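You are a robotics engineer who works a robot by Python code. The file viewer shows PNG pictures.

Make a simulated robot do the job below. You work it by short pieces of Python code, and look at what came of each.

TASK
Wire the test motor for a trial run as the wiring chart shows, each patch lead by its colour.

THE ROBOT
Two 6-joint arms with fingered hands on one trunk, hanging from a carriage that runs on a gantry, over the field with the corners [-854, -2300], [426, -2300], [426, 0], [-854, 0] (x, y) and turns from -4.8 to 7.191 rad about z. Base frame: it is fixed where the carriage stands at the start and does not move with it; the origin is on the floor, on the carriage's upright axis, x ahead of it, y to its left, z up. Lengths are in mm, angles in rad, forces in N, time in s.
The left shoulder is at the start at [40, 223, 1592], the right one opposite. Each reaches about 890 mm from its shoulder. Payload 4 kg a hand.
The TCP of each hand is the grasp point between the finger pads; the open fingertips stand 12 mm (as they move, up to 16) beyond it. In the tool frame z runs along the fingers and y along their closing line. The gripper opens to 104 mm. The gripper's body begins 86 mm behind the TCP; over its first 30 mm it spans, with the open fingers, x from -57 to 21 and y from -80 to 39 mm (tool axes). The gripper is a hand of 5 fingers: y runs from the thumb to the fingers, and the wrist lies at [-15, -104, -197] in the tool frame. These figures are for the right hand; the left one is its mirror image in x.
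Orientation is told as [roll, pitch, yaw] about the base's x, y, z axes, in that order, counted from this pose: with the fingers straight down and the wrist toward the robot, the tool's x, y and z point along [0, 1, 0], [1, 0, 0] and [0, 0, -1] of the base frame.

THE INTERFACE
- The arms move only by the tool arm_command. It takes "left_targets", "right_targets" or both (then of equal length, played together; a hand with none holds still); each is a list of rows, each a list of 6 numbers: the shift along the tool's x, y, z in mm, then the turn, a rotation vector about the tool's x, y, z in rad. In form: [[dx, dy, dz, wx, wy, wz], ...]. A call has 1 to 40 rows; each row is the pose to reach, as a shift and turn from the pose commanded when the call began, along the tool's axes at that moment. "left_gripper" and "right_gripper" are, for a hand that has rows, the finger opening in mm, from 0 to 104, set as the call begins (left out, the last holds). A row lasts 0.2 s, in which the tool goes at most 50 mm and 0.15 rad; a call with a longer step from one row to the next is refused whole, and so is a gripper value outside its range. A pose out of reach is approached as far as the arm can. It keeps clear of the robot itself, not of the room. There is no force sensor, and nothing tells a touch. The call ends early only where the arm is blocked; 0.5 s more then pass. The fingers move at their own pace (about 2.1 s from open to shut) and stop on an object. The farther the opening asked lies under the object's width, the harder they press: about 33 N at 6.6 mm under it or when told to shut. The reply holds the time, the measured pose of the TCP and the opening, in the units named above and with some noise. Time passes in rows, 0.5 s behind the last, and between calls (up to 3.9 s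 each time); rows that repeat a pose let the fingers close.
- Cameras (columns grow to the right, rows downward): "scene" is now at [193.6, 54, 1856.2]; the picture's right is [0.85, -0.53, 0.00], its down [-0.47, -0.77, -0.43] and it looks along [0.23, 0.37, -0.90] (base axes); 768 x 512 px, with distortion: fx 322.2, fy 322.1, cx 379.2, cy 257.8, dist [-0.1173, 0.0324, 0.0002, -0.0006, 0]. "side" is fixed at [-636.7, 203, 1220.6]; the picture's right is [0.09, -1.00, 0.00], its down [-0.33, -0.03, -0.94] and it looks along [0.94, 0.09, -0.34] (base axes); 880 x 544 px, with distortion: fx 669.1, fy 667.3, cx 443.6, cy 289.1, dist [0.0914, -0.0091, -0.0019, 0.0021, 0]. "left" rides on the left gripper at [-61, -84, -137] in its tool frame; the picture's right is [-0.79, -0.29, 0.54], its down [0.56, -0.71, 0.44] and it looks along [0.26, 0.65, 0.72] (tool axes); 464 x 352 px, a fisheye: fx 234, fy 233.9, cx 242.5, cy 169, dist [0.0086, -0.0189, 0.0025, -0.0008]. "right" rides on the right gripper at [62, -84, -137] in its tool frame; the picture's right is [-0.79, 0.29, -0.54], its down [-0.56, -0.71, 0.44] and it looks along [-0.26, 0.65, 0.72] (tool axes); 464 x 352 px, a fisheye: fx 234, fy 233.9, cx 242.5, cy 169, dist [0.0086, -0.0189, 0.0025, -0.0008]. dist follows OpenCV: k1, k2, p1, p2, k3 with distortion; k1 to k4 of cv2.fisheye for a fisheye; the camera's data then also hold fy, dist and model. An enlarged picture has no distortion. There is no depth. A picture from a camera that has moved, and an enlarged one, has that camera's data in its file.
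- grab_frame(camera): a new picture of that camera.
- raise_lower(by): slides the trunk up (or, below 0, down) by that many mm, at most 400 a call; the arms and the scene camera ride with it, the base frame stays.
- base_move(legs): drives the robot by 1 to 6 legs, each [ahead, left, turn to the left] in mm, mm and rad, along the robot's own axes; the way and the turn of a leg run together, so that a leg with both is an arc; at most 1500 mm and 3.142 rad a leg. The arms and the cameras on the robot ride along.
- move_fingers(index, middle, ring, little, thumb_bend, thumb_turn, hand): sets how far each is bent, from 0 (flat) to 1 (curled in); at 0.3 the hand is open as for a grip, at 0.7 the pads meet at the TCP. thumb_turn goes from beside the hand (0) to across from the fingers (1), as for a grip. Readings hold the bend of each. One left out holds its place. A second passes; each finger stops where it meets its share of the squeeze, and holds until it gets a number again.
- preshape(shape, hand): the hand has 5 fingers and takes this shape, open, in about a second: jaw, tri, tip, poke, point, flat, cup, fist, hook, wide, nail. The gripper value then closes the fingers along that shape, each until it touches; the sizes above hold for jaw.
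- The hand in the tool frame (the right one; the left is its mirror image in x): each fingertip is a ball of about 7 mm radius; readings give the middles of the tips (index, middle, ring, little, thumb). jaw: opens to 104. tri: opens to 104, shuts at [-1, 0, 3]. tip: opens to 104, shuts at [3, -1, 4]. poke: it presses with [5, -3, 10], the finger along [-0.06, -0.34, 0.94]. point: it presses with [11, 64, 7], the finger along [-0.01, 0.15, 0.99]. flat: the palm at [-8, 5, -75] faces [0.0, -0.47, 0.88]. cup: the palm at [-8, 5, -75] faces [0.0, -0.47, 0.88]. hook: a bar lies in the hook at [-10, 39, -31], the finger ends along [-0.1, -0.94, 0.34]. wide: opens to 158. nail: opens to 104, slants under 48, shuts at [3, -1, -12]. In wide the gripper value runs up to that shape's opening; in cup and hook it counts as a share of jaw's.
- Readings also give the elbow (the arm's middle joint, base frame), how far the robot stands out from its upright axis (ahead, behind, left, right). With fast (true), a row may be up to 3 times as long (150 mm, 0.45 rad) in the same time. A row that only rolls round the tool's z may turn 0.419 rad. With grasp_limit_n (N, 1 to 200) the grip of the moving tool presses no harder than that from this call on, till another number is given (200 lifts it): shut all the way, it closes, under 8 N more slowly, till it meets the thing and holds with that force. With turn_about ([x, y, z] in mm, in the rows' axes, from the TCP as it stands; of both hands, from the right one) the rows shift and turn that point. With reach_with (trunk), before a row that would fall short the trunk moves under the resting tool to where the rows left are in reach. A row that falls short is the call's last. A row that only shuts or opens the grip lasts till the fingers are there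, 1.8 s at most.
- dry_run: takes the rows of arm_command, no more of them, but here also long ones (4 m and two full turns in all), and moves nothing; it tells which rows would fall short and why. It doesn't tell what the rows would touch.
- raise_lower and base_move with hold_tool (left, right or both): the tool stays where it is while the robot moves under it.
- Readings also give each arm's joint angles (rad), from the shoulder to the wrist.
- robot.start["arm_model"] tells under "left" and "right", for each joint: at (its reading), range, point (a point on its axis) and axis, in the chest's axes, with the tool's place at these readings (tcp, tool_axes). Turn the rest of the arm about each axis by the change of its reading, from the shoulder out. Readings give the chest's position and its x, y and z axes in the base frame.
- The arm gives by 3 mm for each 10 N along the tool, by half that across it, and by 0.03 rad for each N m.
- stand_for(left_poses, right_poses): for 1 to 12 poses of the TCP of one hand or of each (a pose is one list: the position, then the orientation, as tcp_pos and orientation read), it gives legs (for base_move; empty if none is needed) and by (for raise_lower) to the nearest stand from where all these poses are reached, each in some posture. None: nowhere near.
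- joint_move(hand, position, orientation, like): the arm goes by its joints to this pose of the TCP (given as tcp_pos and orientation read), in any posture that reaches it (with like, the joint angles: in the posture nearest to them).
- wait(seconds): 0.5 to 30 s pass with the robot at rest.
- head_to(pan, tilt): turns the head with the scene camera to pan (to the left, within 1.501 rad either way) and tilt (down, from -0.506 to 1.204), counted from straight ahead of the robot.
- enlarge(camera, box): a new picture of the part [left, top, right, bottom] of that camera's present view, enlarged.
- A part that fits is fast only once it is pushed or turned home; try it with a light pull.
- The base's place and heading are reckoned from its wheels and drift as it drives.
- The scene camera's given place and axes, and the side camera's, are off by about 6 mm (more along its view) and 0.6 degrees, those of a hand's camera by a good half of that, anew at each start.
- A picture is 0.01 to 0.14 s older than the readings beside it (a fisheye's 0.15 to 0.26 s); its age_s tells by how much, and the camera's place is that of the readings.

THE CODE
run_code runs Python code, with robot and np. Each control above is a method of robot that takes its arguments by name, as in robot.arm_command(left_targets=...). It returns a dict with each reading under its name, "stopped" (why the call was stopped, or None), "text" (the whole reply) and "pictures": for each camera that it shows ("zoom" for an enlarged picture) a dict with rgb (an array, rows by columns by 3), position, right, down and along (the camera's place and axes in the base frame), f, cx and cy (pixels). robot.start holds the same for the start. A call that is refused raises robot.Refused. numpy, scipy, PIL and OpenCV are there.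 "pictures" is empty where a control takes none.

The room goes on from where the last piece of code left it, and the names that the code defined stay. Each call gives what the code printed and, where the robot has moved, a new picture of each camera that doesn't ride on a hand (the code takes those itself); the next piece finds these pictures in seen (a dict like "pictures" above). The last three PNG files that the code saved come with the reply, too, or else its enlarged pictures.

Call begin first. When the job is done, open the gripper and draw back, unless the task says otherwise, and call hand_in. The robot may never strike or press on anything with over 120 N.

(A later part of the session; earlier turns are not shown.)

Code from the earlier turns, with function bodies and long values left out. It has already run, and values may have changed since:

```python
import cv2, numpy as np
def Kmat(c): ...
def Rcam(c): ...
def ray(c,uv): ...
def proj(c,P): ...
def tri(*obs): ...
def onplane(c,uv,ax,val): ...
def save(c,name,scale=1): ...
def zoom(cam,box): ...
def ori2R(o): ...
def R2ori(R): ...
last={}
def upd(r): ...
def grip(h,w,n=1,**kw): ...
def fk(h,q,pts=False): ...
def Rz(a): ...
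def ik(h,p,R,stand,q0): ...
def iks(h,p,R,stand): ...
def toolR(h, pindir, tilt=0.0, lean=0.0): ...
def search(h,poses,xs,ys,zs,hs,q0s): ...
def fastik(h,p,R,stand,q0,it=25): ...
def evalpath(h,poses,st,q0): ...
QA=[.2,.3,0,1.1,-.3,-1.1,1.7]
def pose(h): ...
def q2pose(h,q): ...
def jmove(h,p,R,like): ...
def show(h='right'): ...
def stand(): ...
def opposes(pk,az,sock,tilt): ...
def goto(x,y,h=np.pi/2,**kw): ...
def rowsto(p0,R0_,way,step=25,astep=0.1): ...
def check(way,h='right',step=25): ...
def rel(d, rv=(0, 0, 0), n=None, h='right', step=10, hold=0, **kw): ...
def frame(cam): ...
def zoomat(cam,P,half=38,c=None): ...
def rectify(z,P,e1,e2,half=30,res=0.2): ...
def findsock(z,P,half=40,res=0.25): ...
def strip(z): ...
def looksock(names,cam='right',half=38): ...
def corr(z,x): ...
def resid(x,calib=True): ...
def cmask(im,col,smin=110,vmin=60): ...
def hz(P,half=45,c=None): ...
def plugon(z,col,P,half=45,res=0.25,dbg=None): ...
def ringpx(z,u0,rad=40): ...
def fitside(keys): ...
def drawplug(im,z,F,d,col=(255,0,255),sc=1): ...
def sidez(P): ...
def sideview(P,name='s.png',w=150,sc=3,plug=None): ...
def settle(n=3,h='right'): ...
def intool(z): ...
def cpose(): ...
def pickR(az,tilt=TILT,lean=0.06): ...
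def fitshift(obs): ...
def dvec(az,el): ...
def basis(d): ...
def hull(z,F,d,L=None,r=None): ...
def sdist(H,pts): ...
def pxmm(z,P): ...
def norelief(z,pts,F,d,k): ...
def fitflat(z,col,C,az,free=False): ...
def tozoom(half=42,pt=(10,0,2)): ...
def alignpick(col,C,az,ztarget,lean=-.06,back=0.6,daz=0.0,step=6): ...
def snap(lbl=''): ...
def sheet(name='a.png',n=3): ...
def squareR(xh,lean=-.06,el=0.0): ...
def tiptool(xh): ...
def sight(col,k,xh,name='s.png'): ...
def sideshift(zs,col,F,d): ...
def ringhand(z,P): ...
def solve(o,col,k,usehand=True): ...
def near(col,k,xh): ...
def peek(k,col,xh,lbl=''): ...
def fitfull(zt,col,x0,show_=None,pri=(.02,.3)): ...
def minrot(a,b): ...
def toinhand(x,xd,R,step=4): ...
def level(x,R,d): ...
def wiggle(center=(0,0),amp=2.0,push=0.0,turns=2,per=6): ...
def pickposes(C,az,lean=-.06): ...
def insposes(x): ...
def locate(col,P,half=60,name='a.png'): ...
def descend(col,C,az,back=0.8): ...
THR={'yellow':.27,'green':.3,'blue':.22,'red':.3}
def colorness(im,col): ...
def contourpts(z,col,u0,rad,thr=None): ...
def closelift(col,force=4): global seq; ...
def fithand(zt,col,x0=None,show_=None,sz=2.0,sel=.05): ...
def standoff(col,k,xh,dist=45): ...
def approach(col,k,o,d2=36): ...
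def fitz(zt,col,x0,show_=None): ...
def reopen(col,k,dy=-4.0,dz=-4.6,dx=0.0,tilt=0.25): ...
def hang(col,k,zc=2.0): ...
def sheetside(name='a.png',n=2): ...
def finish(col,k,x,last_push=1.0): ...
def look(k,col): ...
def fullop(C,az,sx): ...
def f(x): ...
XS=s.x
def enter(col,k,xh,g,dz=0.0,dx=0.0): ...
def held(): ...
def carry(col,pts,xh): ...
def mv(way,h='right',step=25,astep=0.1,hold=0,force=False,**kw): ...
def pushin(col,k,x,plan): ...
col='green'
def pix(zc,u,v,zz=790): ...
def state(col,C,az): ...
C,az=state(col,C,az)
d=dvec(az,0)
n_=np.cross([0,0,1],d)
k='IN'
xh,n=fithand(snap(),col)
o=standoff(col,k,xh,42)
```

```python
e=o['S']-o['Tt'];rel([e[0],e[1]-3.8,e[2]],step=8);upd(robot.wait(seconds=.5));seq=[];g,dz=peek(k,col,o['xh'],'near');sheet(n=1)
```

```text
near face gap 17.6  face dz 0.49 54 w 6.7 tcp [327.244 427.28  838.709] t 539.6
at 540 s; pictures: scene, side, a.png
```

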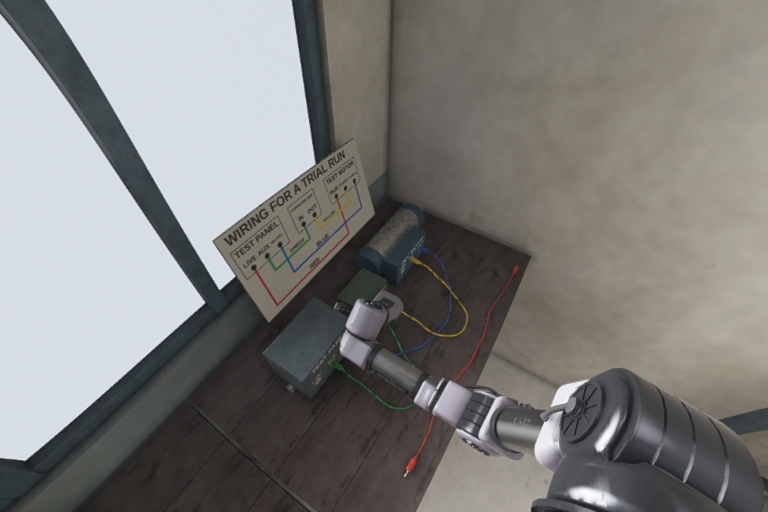

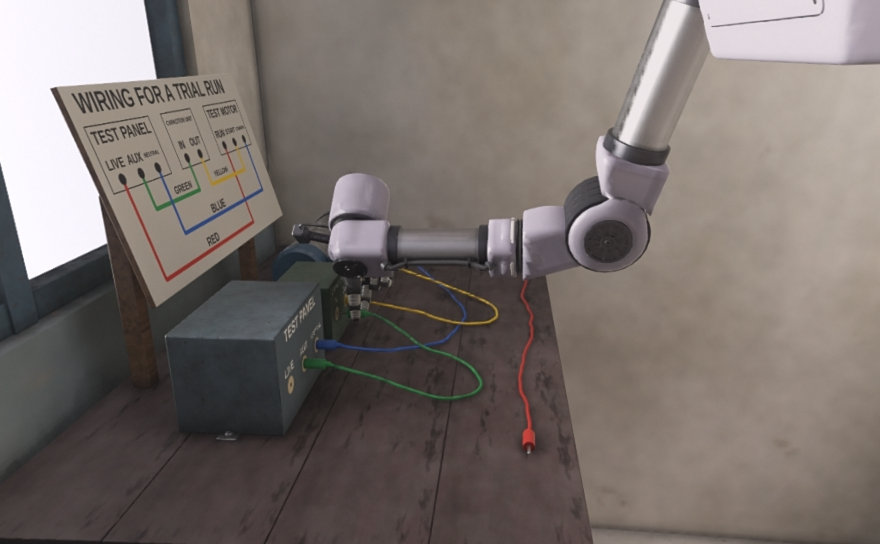

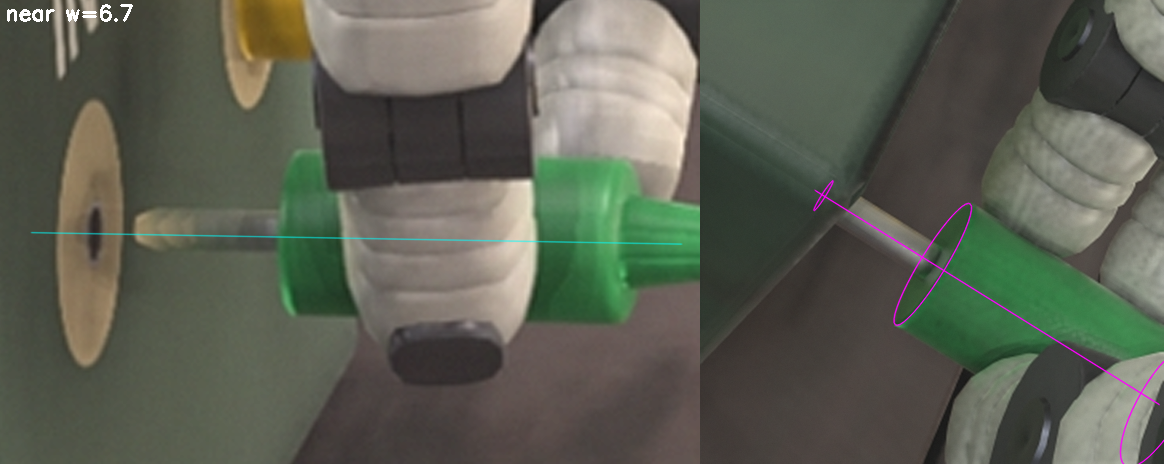

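```python
g=enter(col,k,o['xh'],g,-0.4)
```

```text
in face gap 11.3  face dz 0.19 66 w 6.3 tcp [327.626 434.013 838.434] t 540.9
wig face gap 9.7  face dz 0.89 54 w 6.2 tcp [327.277 434.966 838.877] t 542.6
at 543 s; pictures: scene, side, a.png
```

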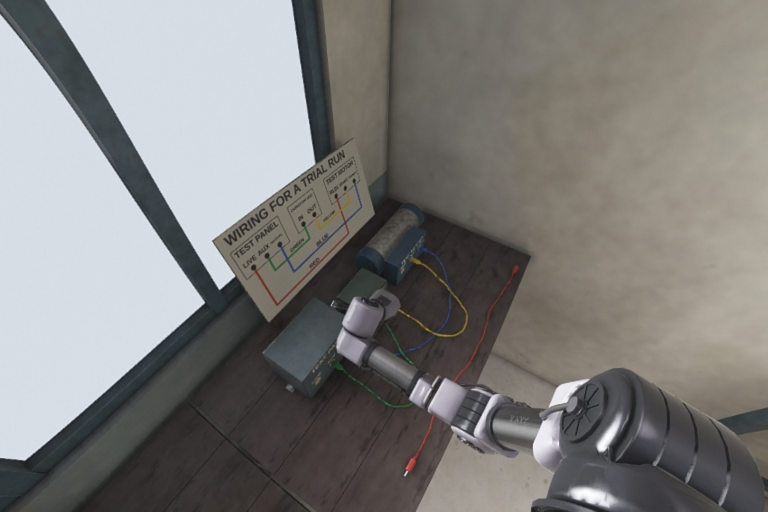

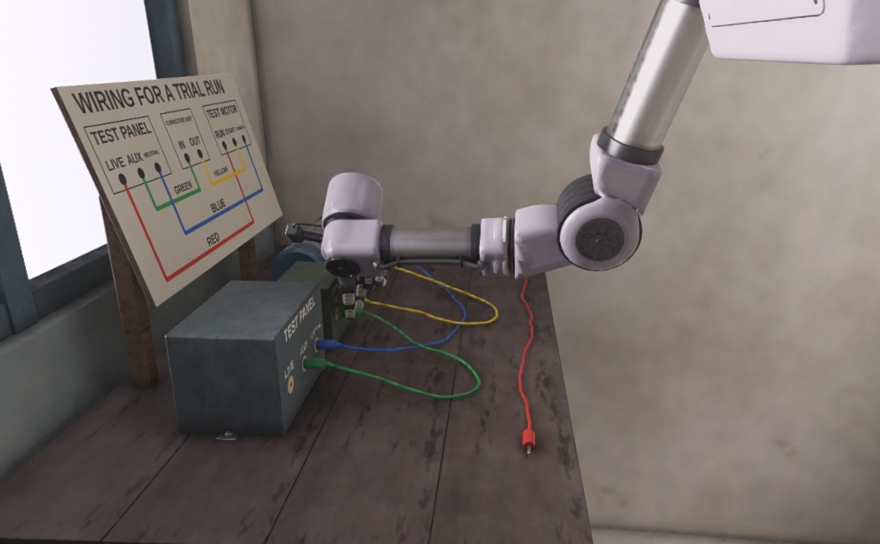

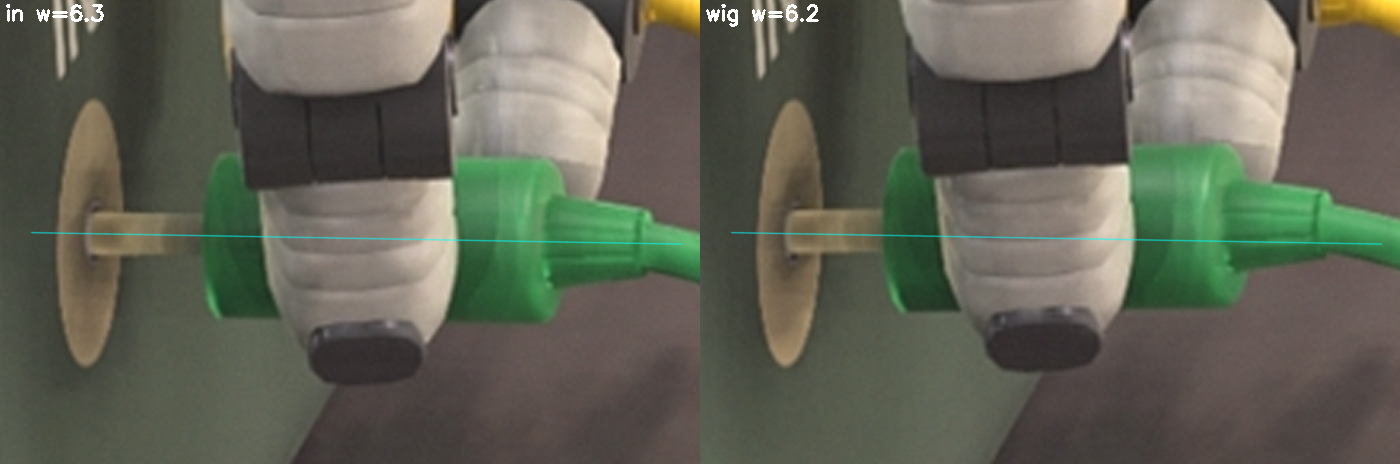

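```python
seq=[];wiggle((0,-.6),0.8,1.8,turns=1);g,dz=peek(k,col,o['xh'],'wig');sheet('c.png',n=1)
if g<10: x,R=reopen(col,k,dy=-4,dz=-7,tilt=0.26);print('F.d',x[:3]@dvec(x[3],x[4]))
```

```text
wig face gap 9.5  face dz -0.52 56 w 6.1 tcp [326.538 436.355 835.935] t 544.1
hang [12.46   1.763  6.511  0.073  0.273] 389 dir [ 0.073  0.997 -0.015]
open face gap 9.9  face dz -1.62 50 w 29.7 tcp [326.606 435.188 830.852] t 547.7
F.d 13.845556965365963
at 548 s; pictures: scene, side, c.png, b.png, a.png
```

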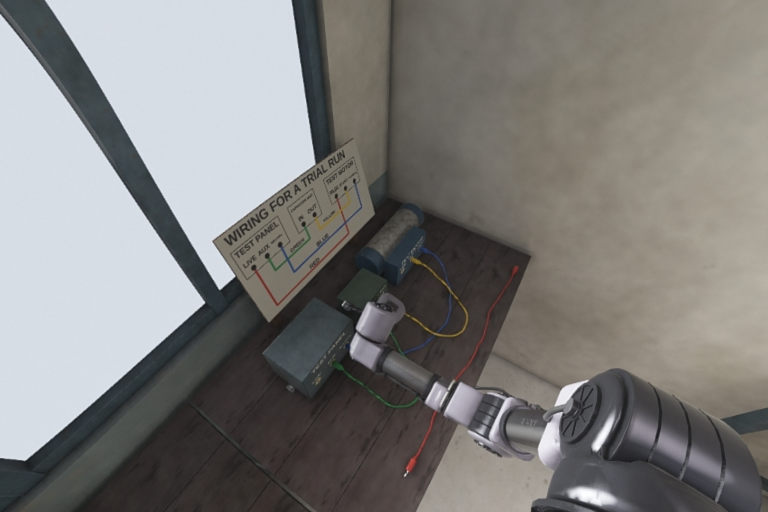

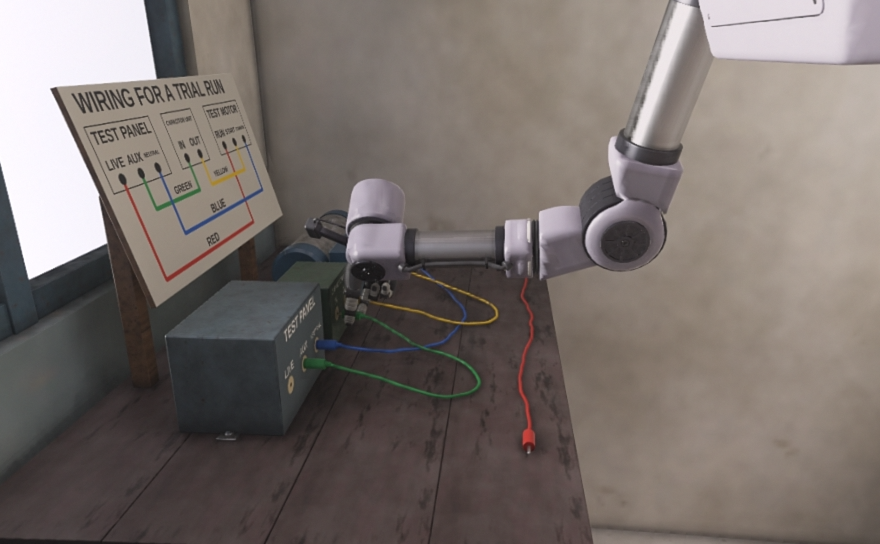

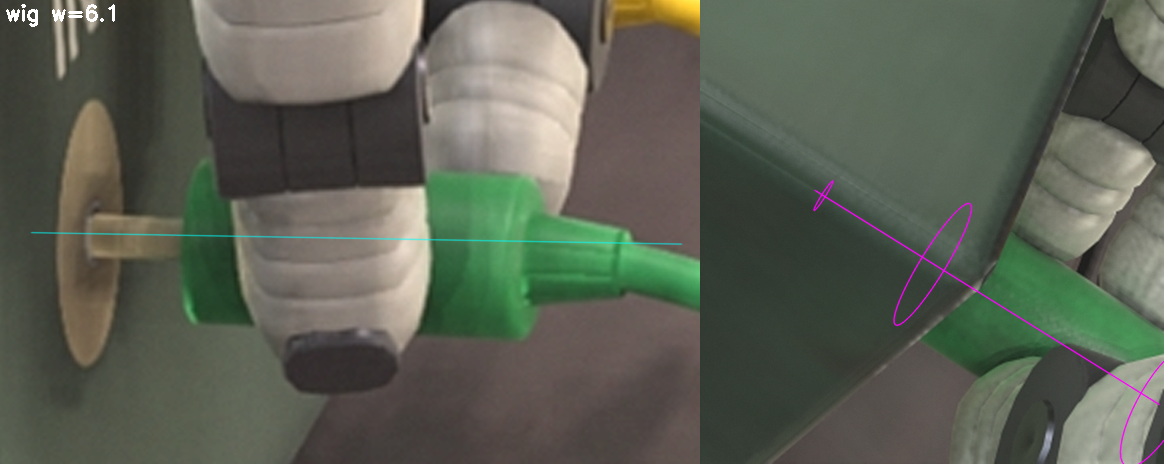

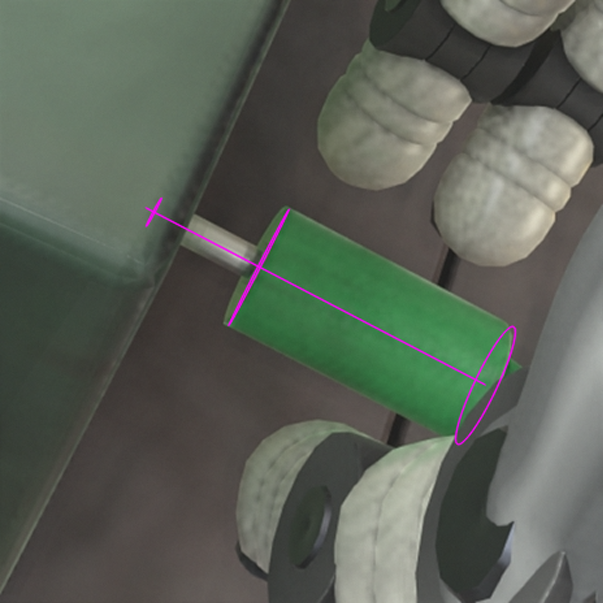

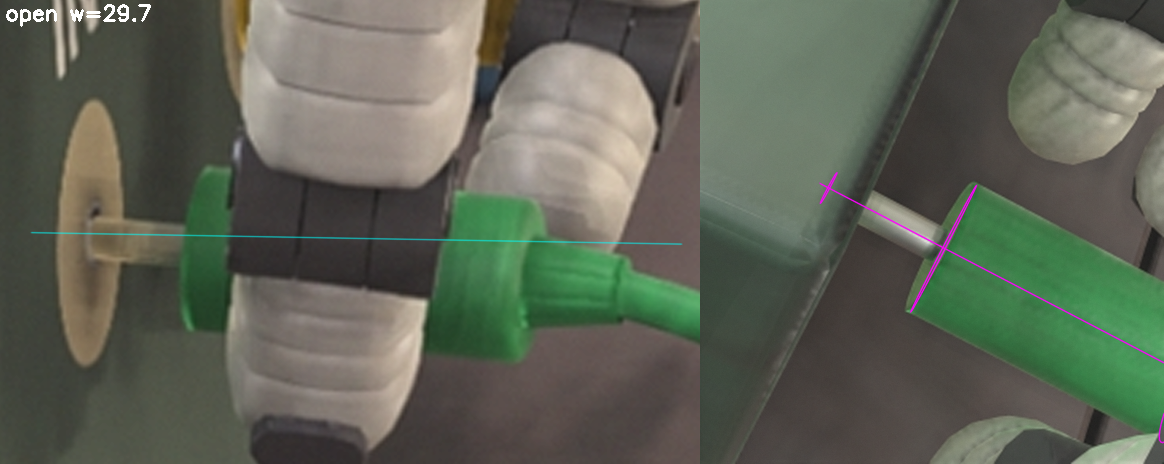

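```python
rel([1.2,-1.2,-0.6],n=1);x=np.array([15,-.8,5,.02,.21]);seq=[]
peek(k,col,x,'adj')
grip('right',0,n=3,grasp_limit_n=4);peek(k,col,x,'4N');p,R=cpose();level(x,R,[0.03,0.997,0.06]);peek(k,col,x,'lev')
grip('right',0,n=1,grasp_limit_n=18);peek(k,col,x,'18N');print(held());sheetside()
```

```text
adj face gap 9.4  face dz -1.49 67 w 29.7 tcp [328.876 433.771 829.215] t 548.3
4N face gap 10.2  face dz -0.75 70 w 7.7 tcp [328.673 433.928 829.295] t 550.2
level [0.848 0.103 1.696] [-0.06  0.    0.03]
lev face gap 10.3  face dz 0.62 64 w 7.7 tcp [329.965 432.732 831.862] t 551.3
18N face gap 10.5  face dz 1.25 70 w 5.0 tcp [329.896 432.672 831.891] t 551.9
21.25
at 552 s; pictures: scene, side, a.png
```

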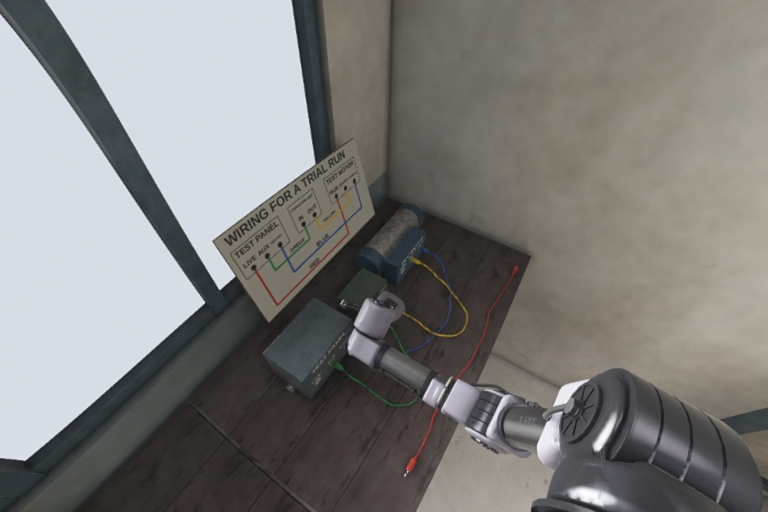

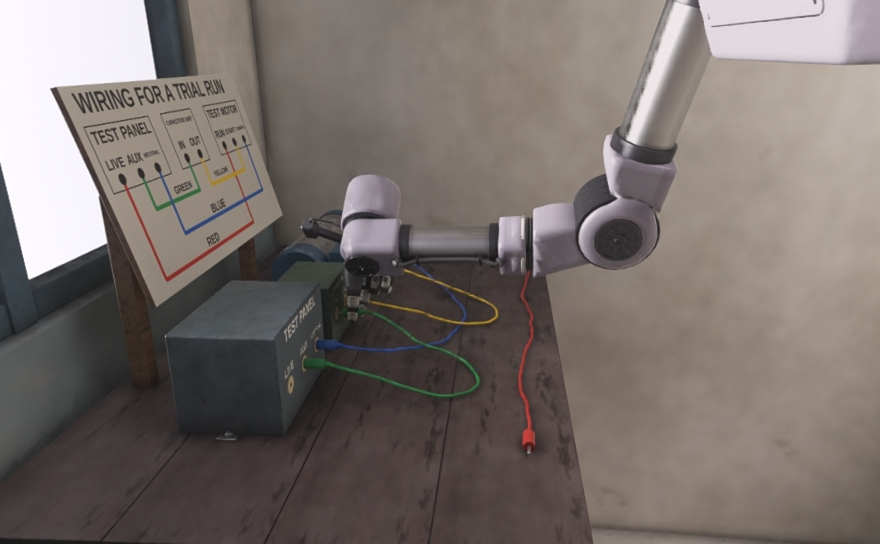

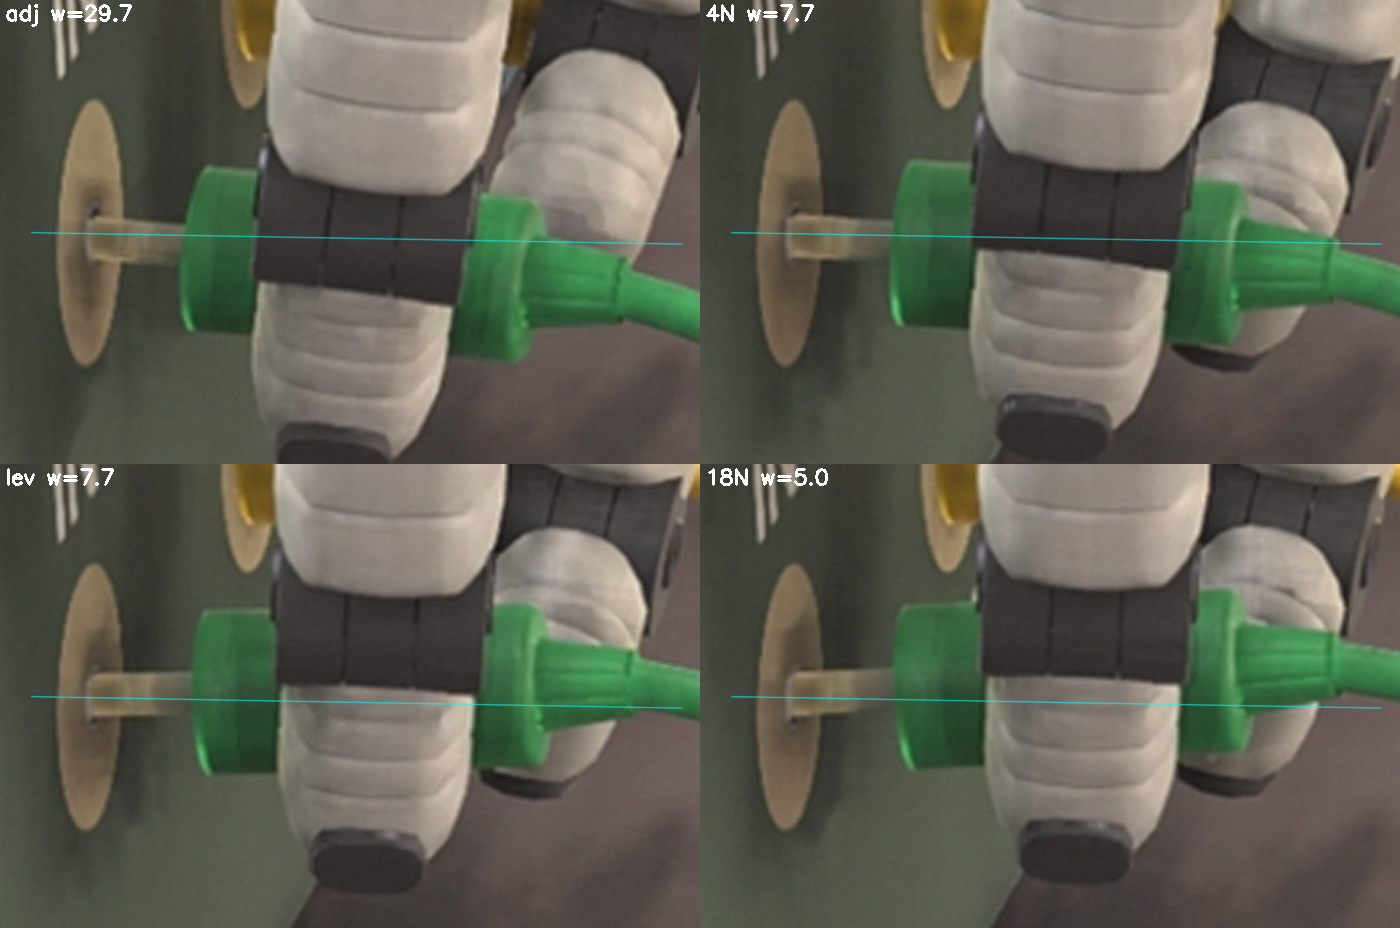

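```python
seq=[];grip('right',0,n=2,grasp_limit_n=3);rel([-.8,.6,-1.7],[0.06,0,-.03],n=3);peek(k,col,x,'back')
grip('right',27);rel([-.3,0.6,2.0],n=1);upd(robot.wait(seconds=.5));peek(k,col,x,'open');sheetside()
```

```text
back face gap 10.4  face dz -0.42 75 w 5.4 tcp [328.862 433.956 828.748] t 553.8
open face gap 10.5  face dz -1.99 48 w 27.9 tcp [327.274 434.93  831.661] t 556.3
at 556 s; pictures: scene, side, a.png
```

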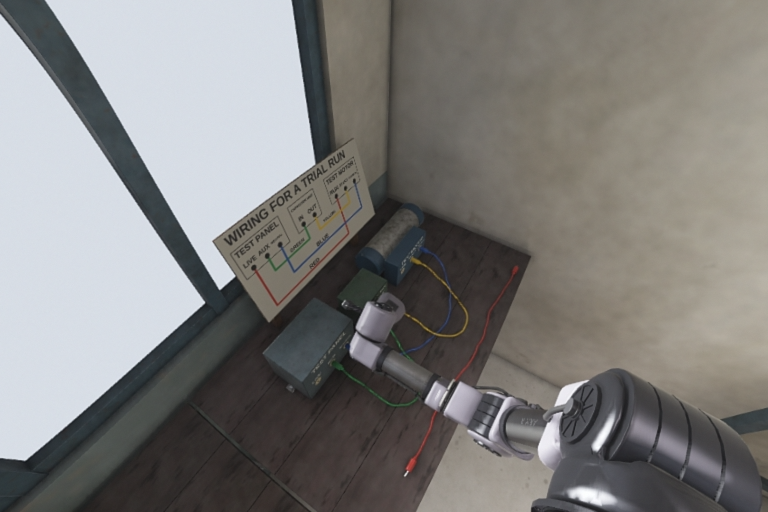

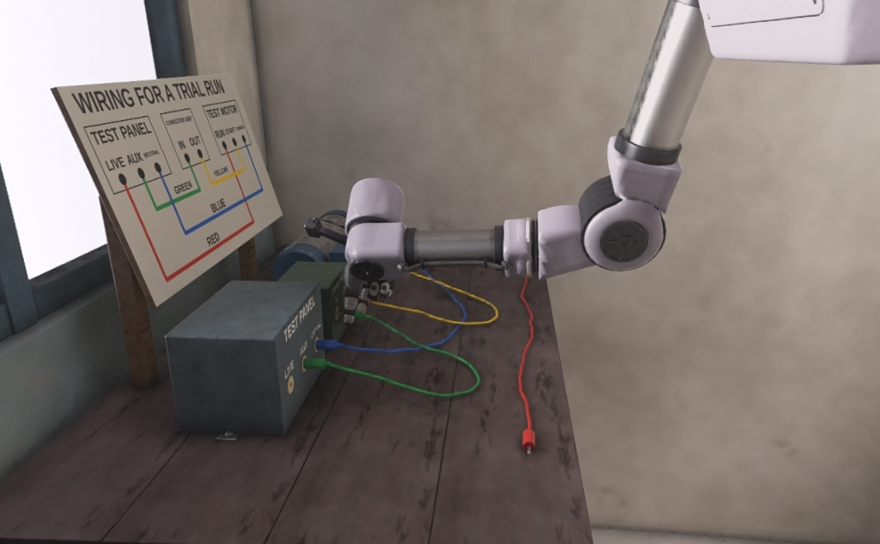

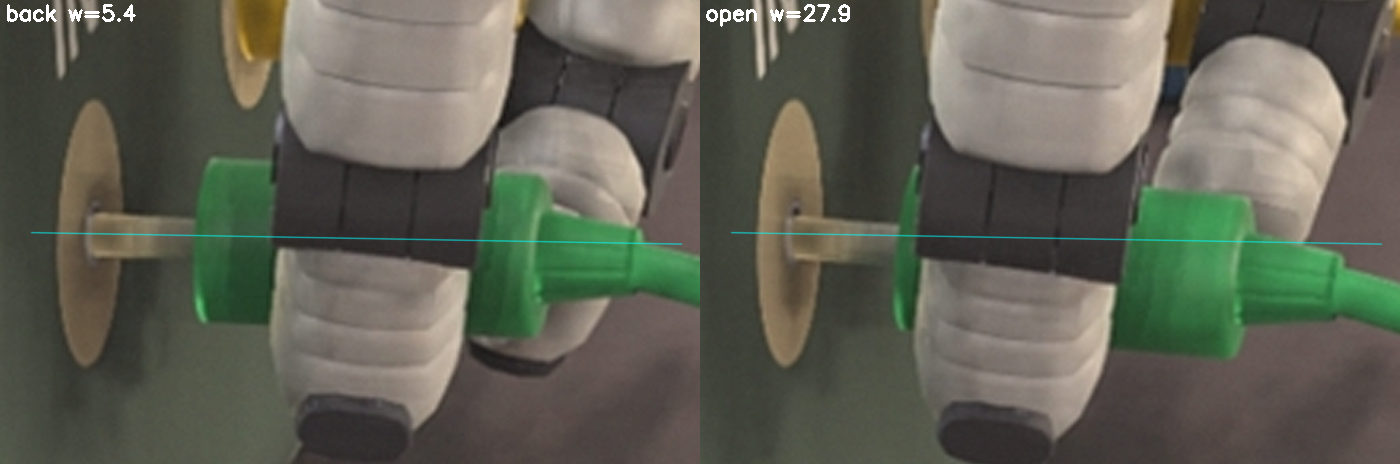

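```python
seq=[];rel([0.3,-1.6,0.2],n=1);upd(robot.wait(seconds=.5));peek(k,col,x,'adj')
grip('right',0,n=3,grasp_limit_n=4);peek(k,col,x,'4N');sheetside()
```

```text
adj face gap 10.5  face dz -1.32 59 w 27.9 tcp [327.692 433.362 830.816] t 557.4
4N face gap 10.6  face dz -1.75 56 w 9.8 tcp [327.598 433.385 830.816] t 559.1
at 559 s; pictures: scene, side, a.png
```

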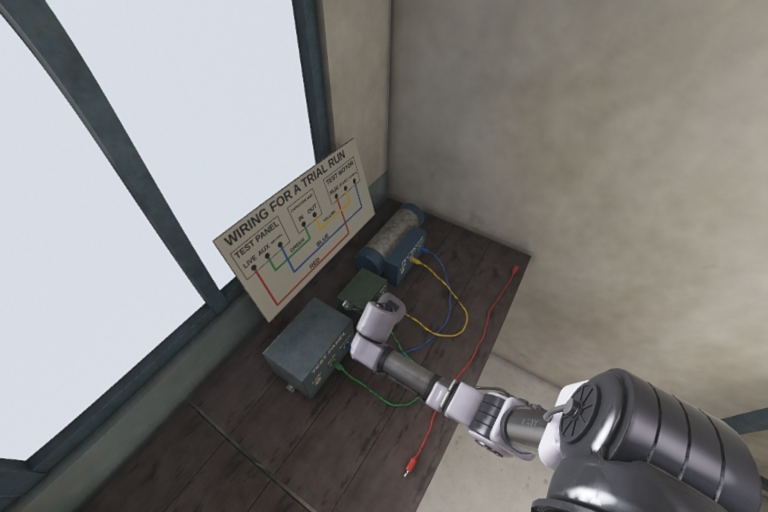

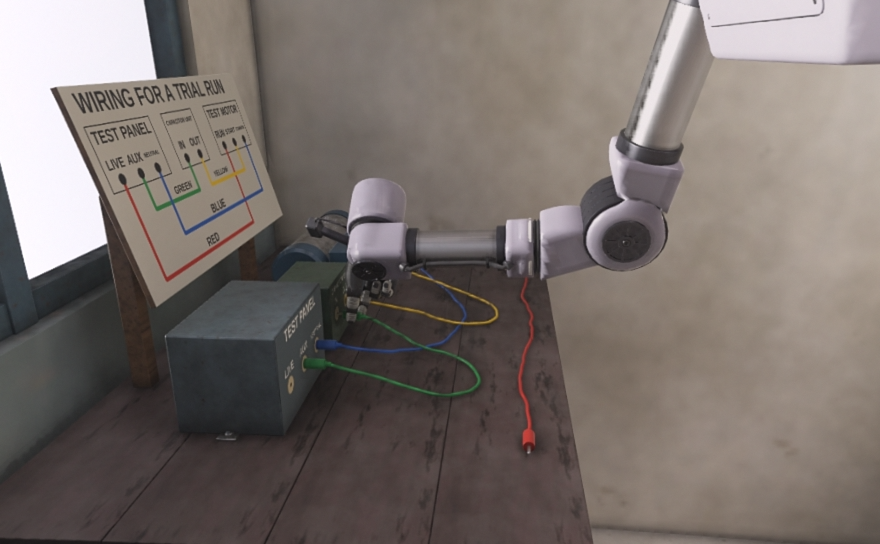

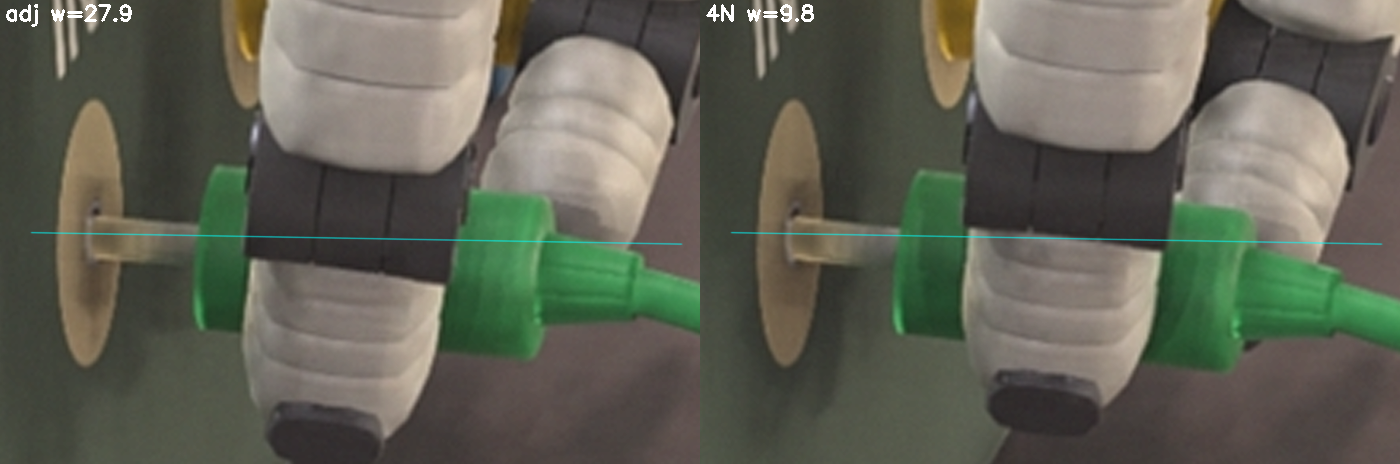

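```python
seq=[];p,R=cpose();level(x,R,[0.02,0.997,0.075]);rel([0,.8,0],n=1);peek(k,col,x,'lev')
grip('right',0,n=1,grasp_limit_n=18);peek(k,col,x,'18N');print(held());sheetside()
```

```text
level [0.565 0.122 2.119] [-0.075  0.     0.02 ]
lev face gap 10.6  face dz -0.32 55 w 10.7 tcp [328.902 433.556 834.359] t 560.6
18N face gap 10.6  face dz -0.19 69 w 8.7 tcp [328.963 433.869 834.833] t 561.2
22.299999999999997
at 561 s; pictures: scene, side, a.png
```

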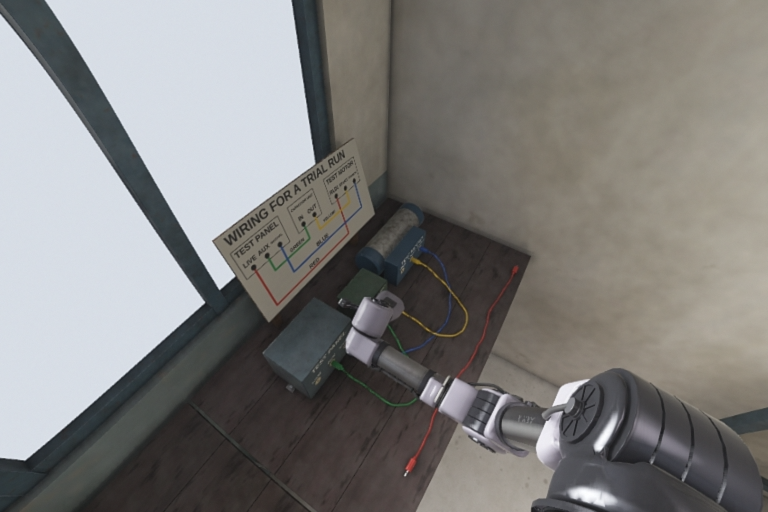

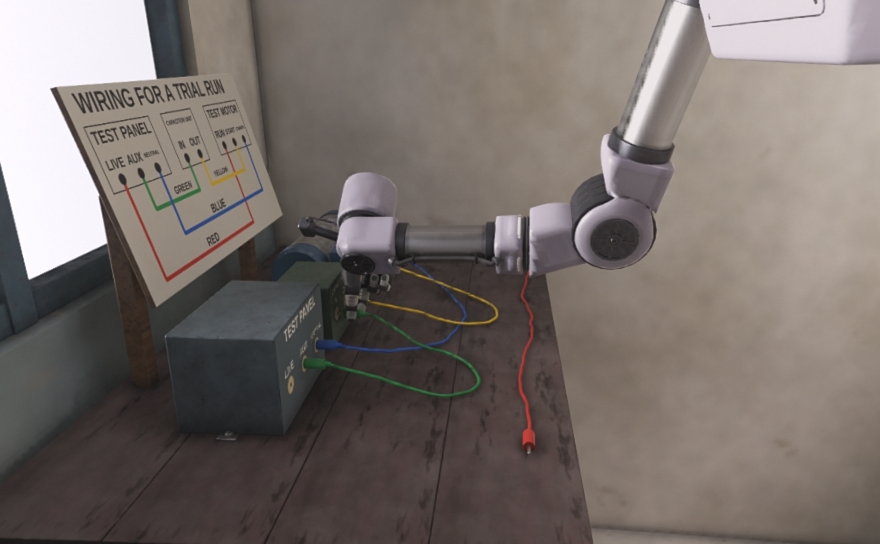

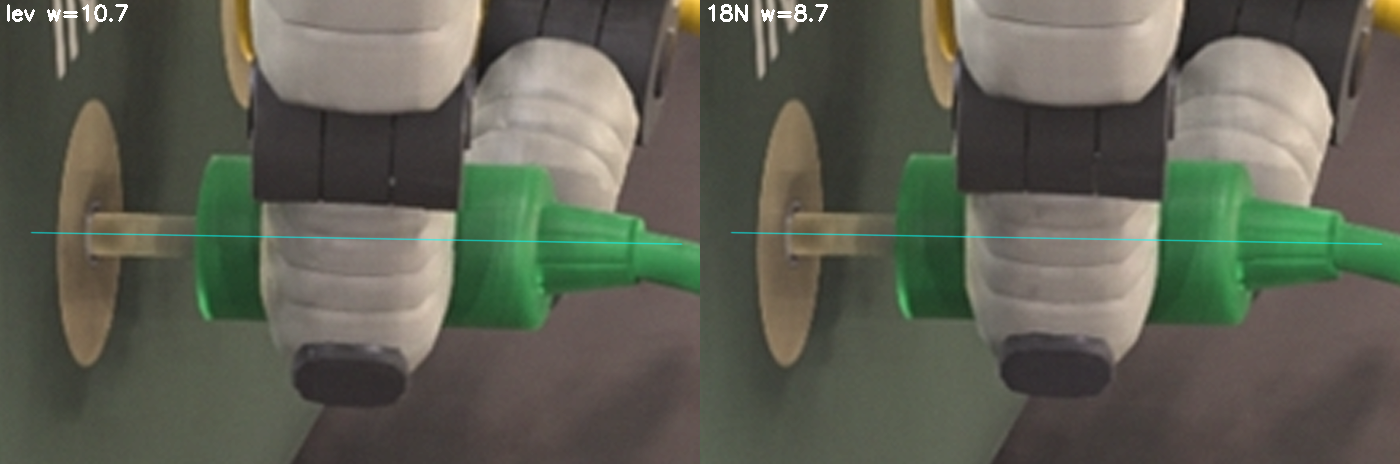

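```python
seq=[];g=pushin(col,k,x,[((-.4,.2),1.0,6),((-.6,.4),1.5,5),((-.4,.5),2.0,3),((-.4,.3),2.0,2),((-.2,.2),2.0,1.2)]);sheetside()
```

```text
+6 face gap 6.9  face dz -0.17 67 w 8.6 tcp [327.91  437.987 834.387] t 562.9
+11 face gap 4.8  face dz -0.41 56 w 8.8 tcp [327.784 440.06  833.768] t 565.7
+14 face gap 1.3  face dz -0.10 37 w 7.9 tcp [327.733 444.236 834.597] t 568.4
+16 face gap 1.2  face dz 0.68 31 w 8.1 tcp [327.914 445.019 833.655] t 571.3
+17.2 face gap 0.3  face dz 1.36 23 w 8.6 tcp [327.911 445.418 833.295] t 574.0
at 574 s; pictures: scene, side, a.png
```

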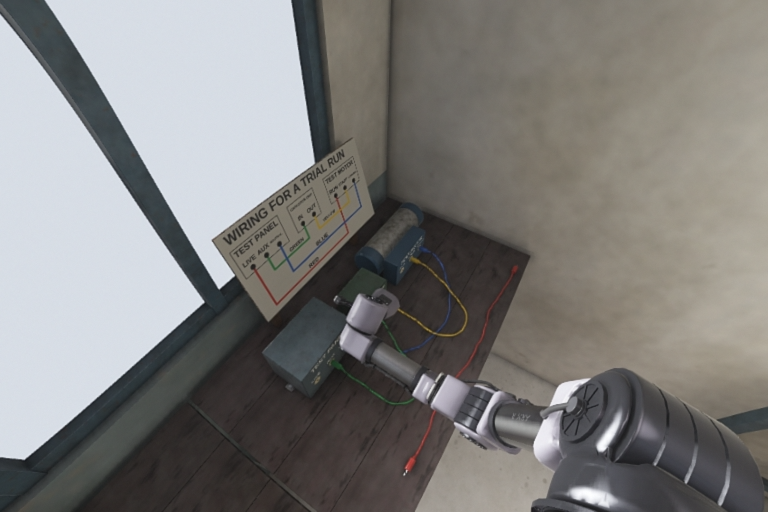

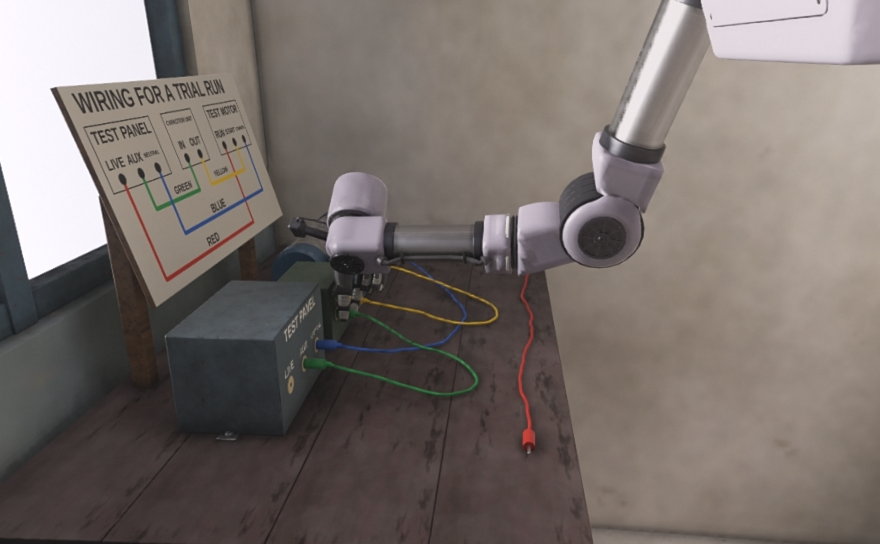

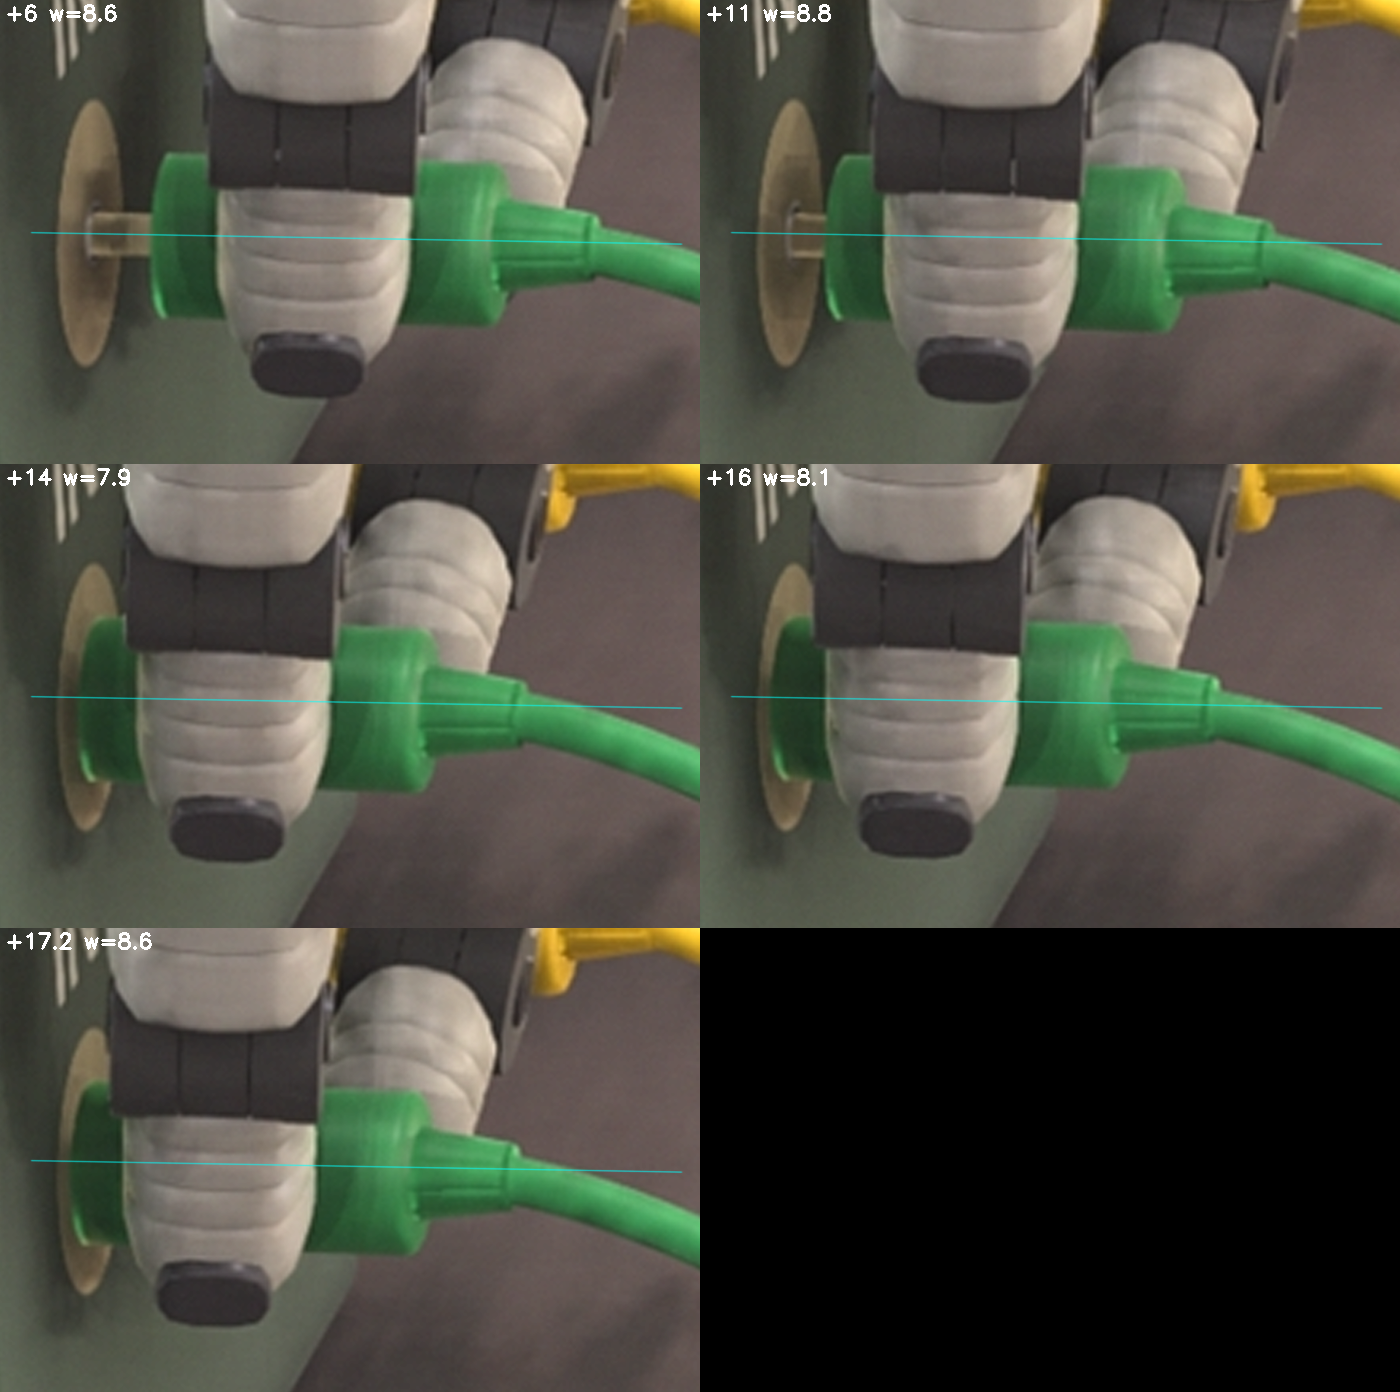

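```python
finish(col,k,x,last_push=0)
```

```text
pull face gap 0.3  face dz -0.82 41 w 9.4 tcp [328.128 444.293 835.497] t 576.7
IN green gap 0.20 dz -0.01 tilt 0.016 235
at 581 s; pictures: scene, side, a.png
```

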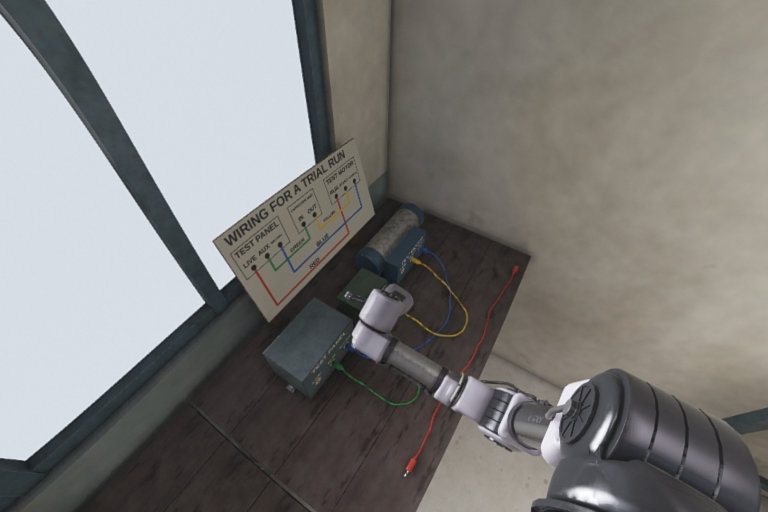

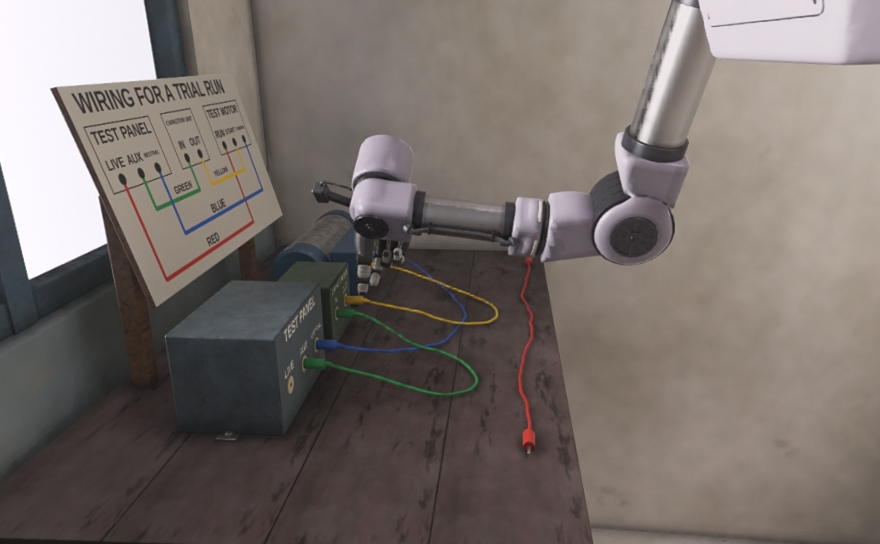

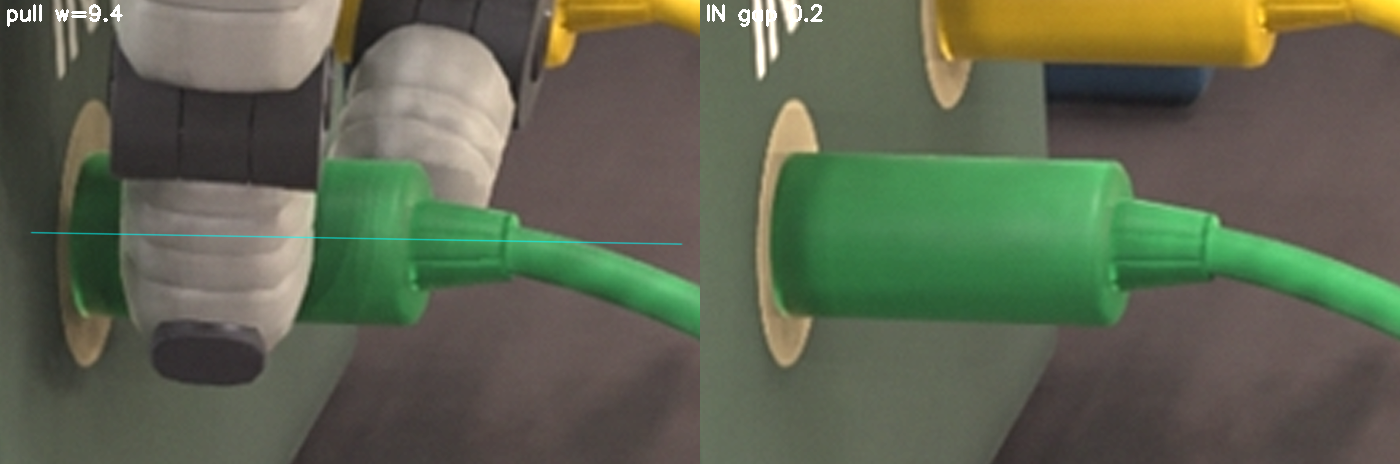

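```python
col='red';RAD=6.95
z=corr(zoom('side',[500,410,560,470]),XS);save(z,'a.png')
dbg=[];o_=plugon(z,col,np.array([55,168,790.]),dbg=dbg);print(o_)
Cr=np.array([55,168,790.]);azr=3.1
res=search('right',fullop(Cr,azr,87),[-480,-440,-400,-360,-320,-280],[-160,-120,-80,-40,-3],[1320,1358,1400],[1.565],[QA])
for r in res[:10]: print(r[0],r[1],r[2][0],r[2][-1])
```

```text
(array([ 49.259, 168.632, 790.   ]), np.float64(3.1066860685499065), np.float64(17.835160795520807), np.float64(44.51096494339062))
0.48 (-360, -160, 1320, 1.565) [ 0.578  0.118  0.     0.875 -0.562 -1.271  1.697] [-0.609  0.679  0.     1.951  0.377 -0.575  0.437]
0.45 (-360, -160, 1358, 1.565) [ 0.607  0.113  0.     0.695 -0.6   -1.146  1.787] [-0.54   0.575  0.     1.835  0.433 -0.549  0.269]
0.44 (-320, -160, 1320, 1.565) [ 0.56   0.048  0.     0.915 -0.622 -1.314  1.723] [-0.575  0.527  0.     2.012  0.305 -0.685  0.362]
0.44 (-320, -160, 1358, 1.565) [ 0.582  0.047  0.     0.747 -0.652 -1.198  1.814] [-0.525  0.445  0.     1.89   0.334 -0.628  0.241]
0.44 (-320, -120, 1358, 1.565) [ 0.425  0.051  0.     1.008 -0.624 -1.282  1.752] [-0.653  0.475  0.     1.937  0.283 -0.543  0.313]
0.4 (-320, -120, 1320, 1.565) [ 0.418  0.054  0.     1.144 -0.603 -1.388  1.675] [-0.718  0.57   0.     2.054  0.227 -0.585  0.466]
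0.38 (-320, -120, 1400, 1.565) [ 0.456  0.049  0.     0.814 -0.662 -1.152  1.856] [-0.584  0.399  0.     1.794  0.347 -0.483  0.165]
0.37 (-400, -160, 1358, 1.565) [ 0.648  0.175  0.     0.608 -0.557 -1.077  1.766] [-0.549  0.689  0.     1.769  0.555 -0.469  0.255]
0.36 (-280, -160, 1320, 1.565) [ 0.549 -0.023  0.     0.933 -0.686 -1.347  1.754] [-0.543  0.357  0.     2.059  0.232 -0.781  0.265]
0.36 (-280, -160, 1358, 1.565) [ 0.569 -0.02   0.     0.772 -0.709 -1.237  1.846] [-0.509  0.302  0.     1.933  0.246 -0.698  0.185]
at 581 s; pictures: a.png
```

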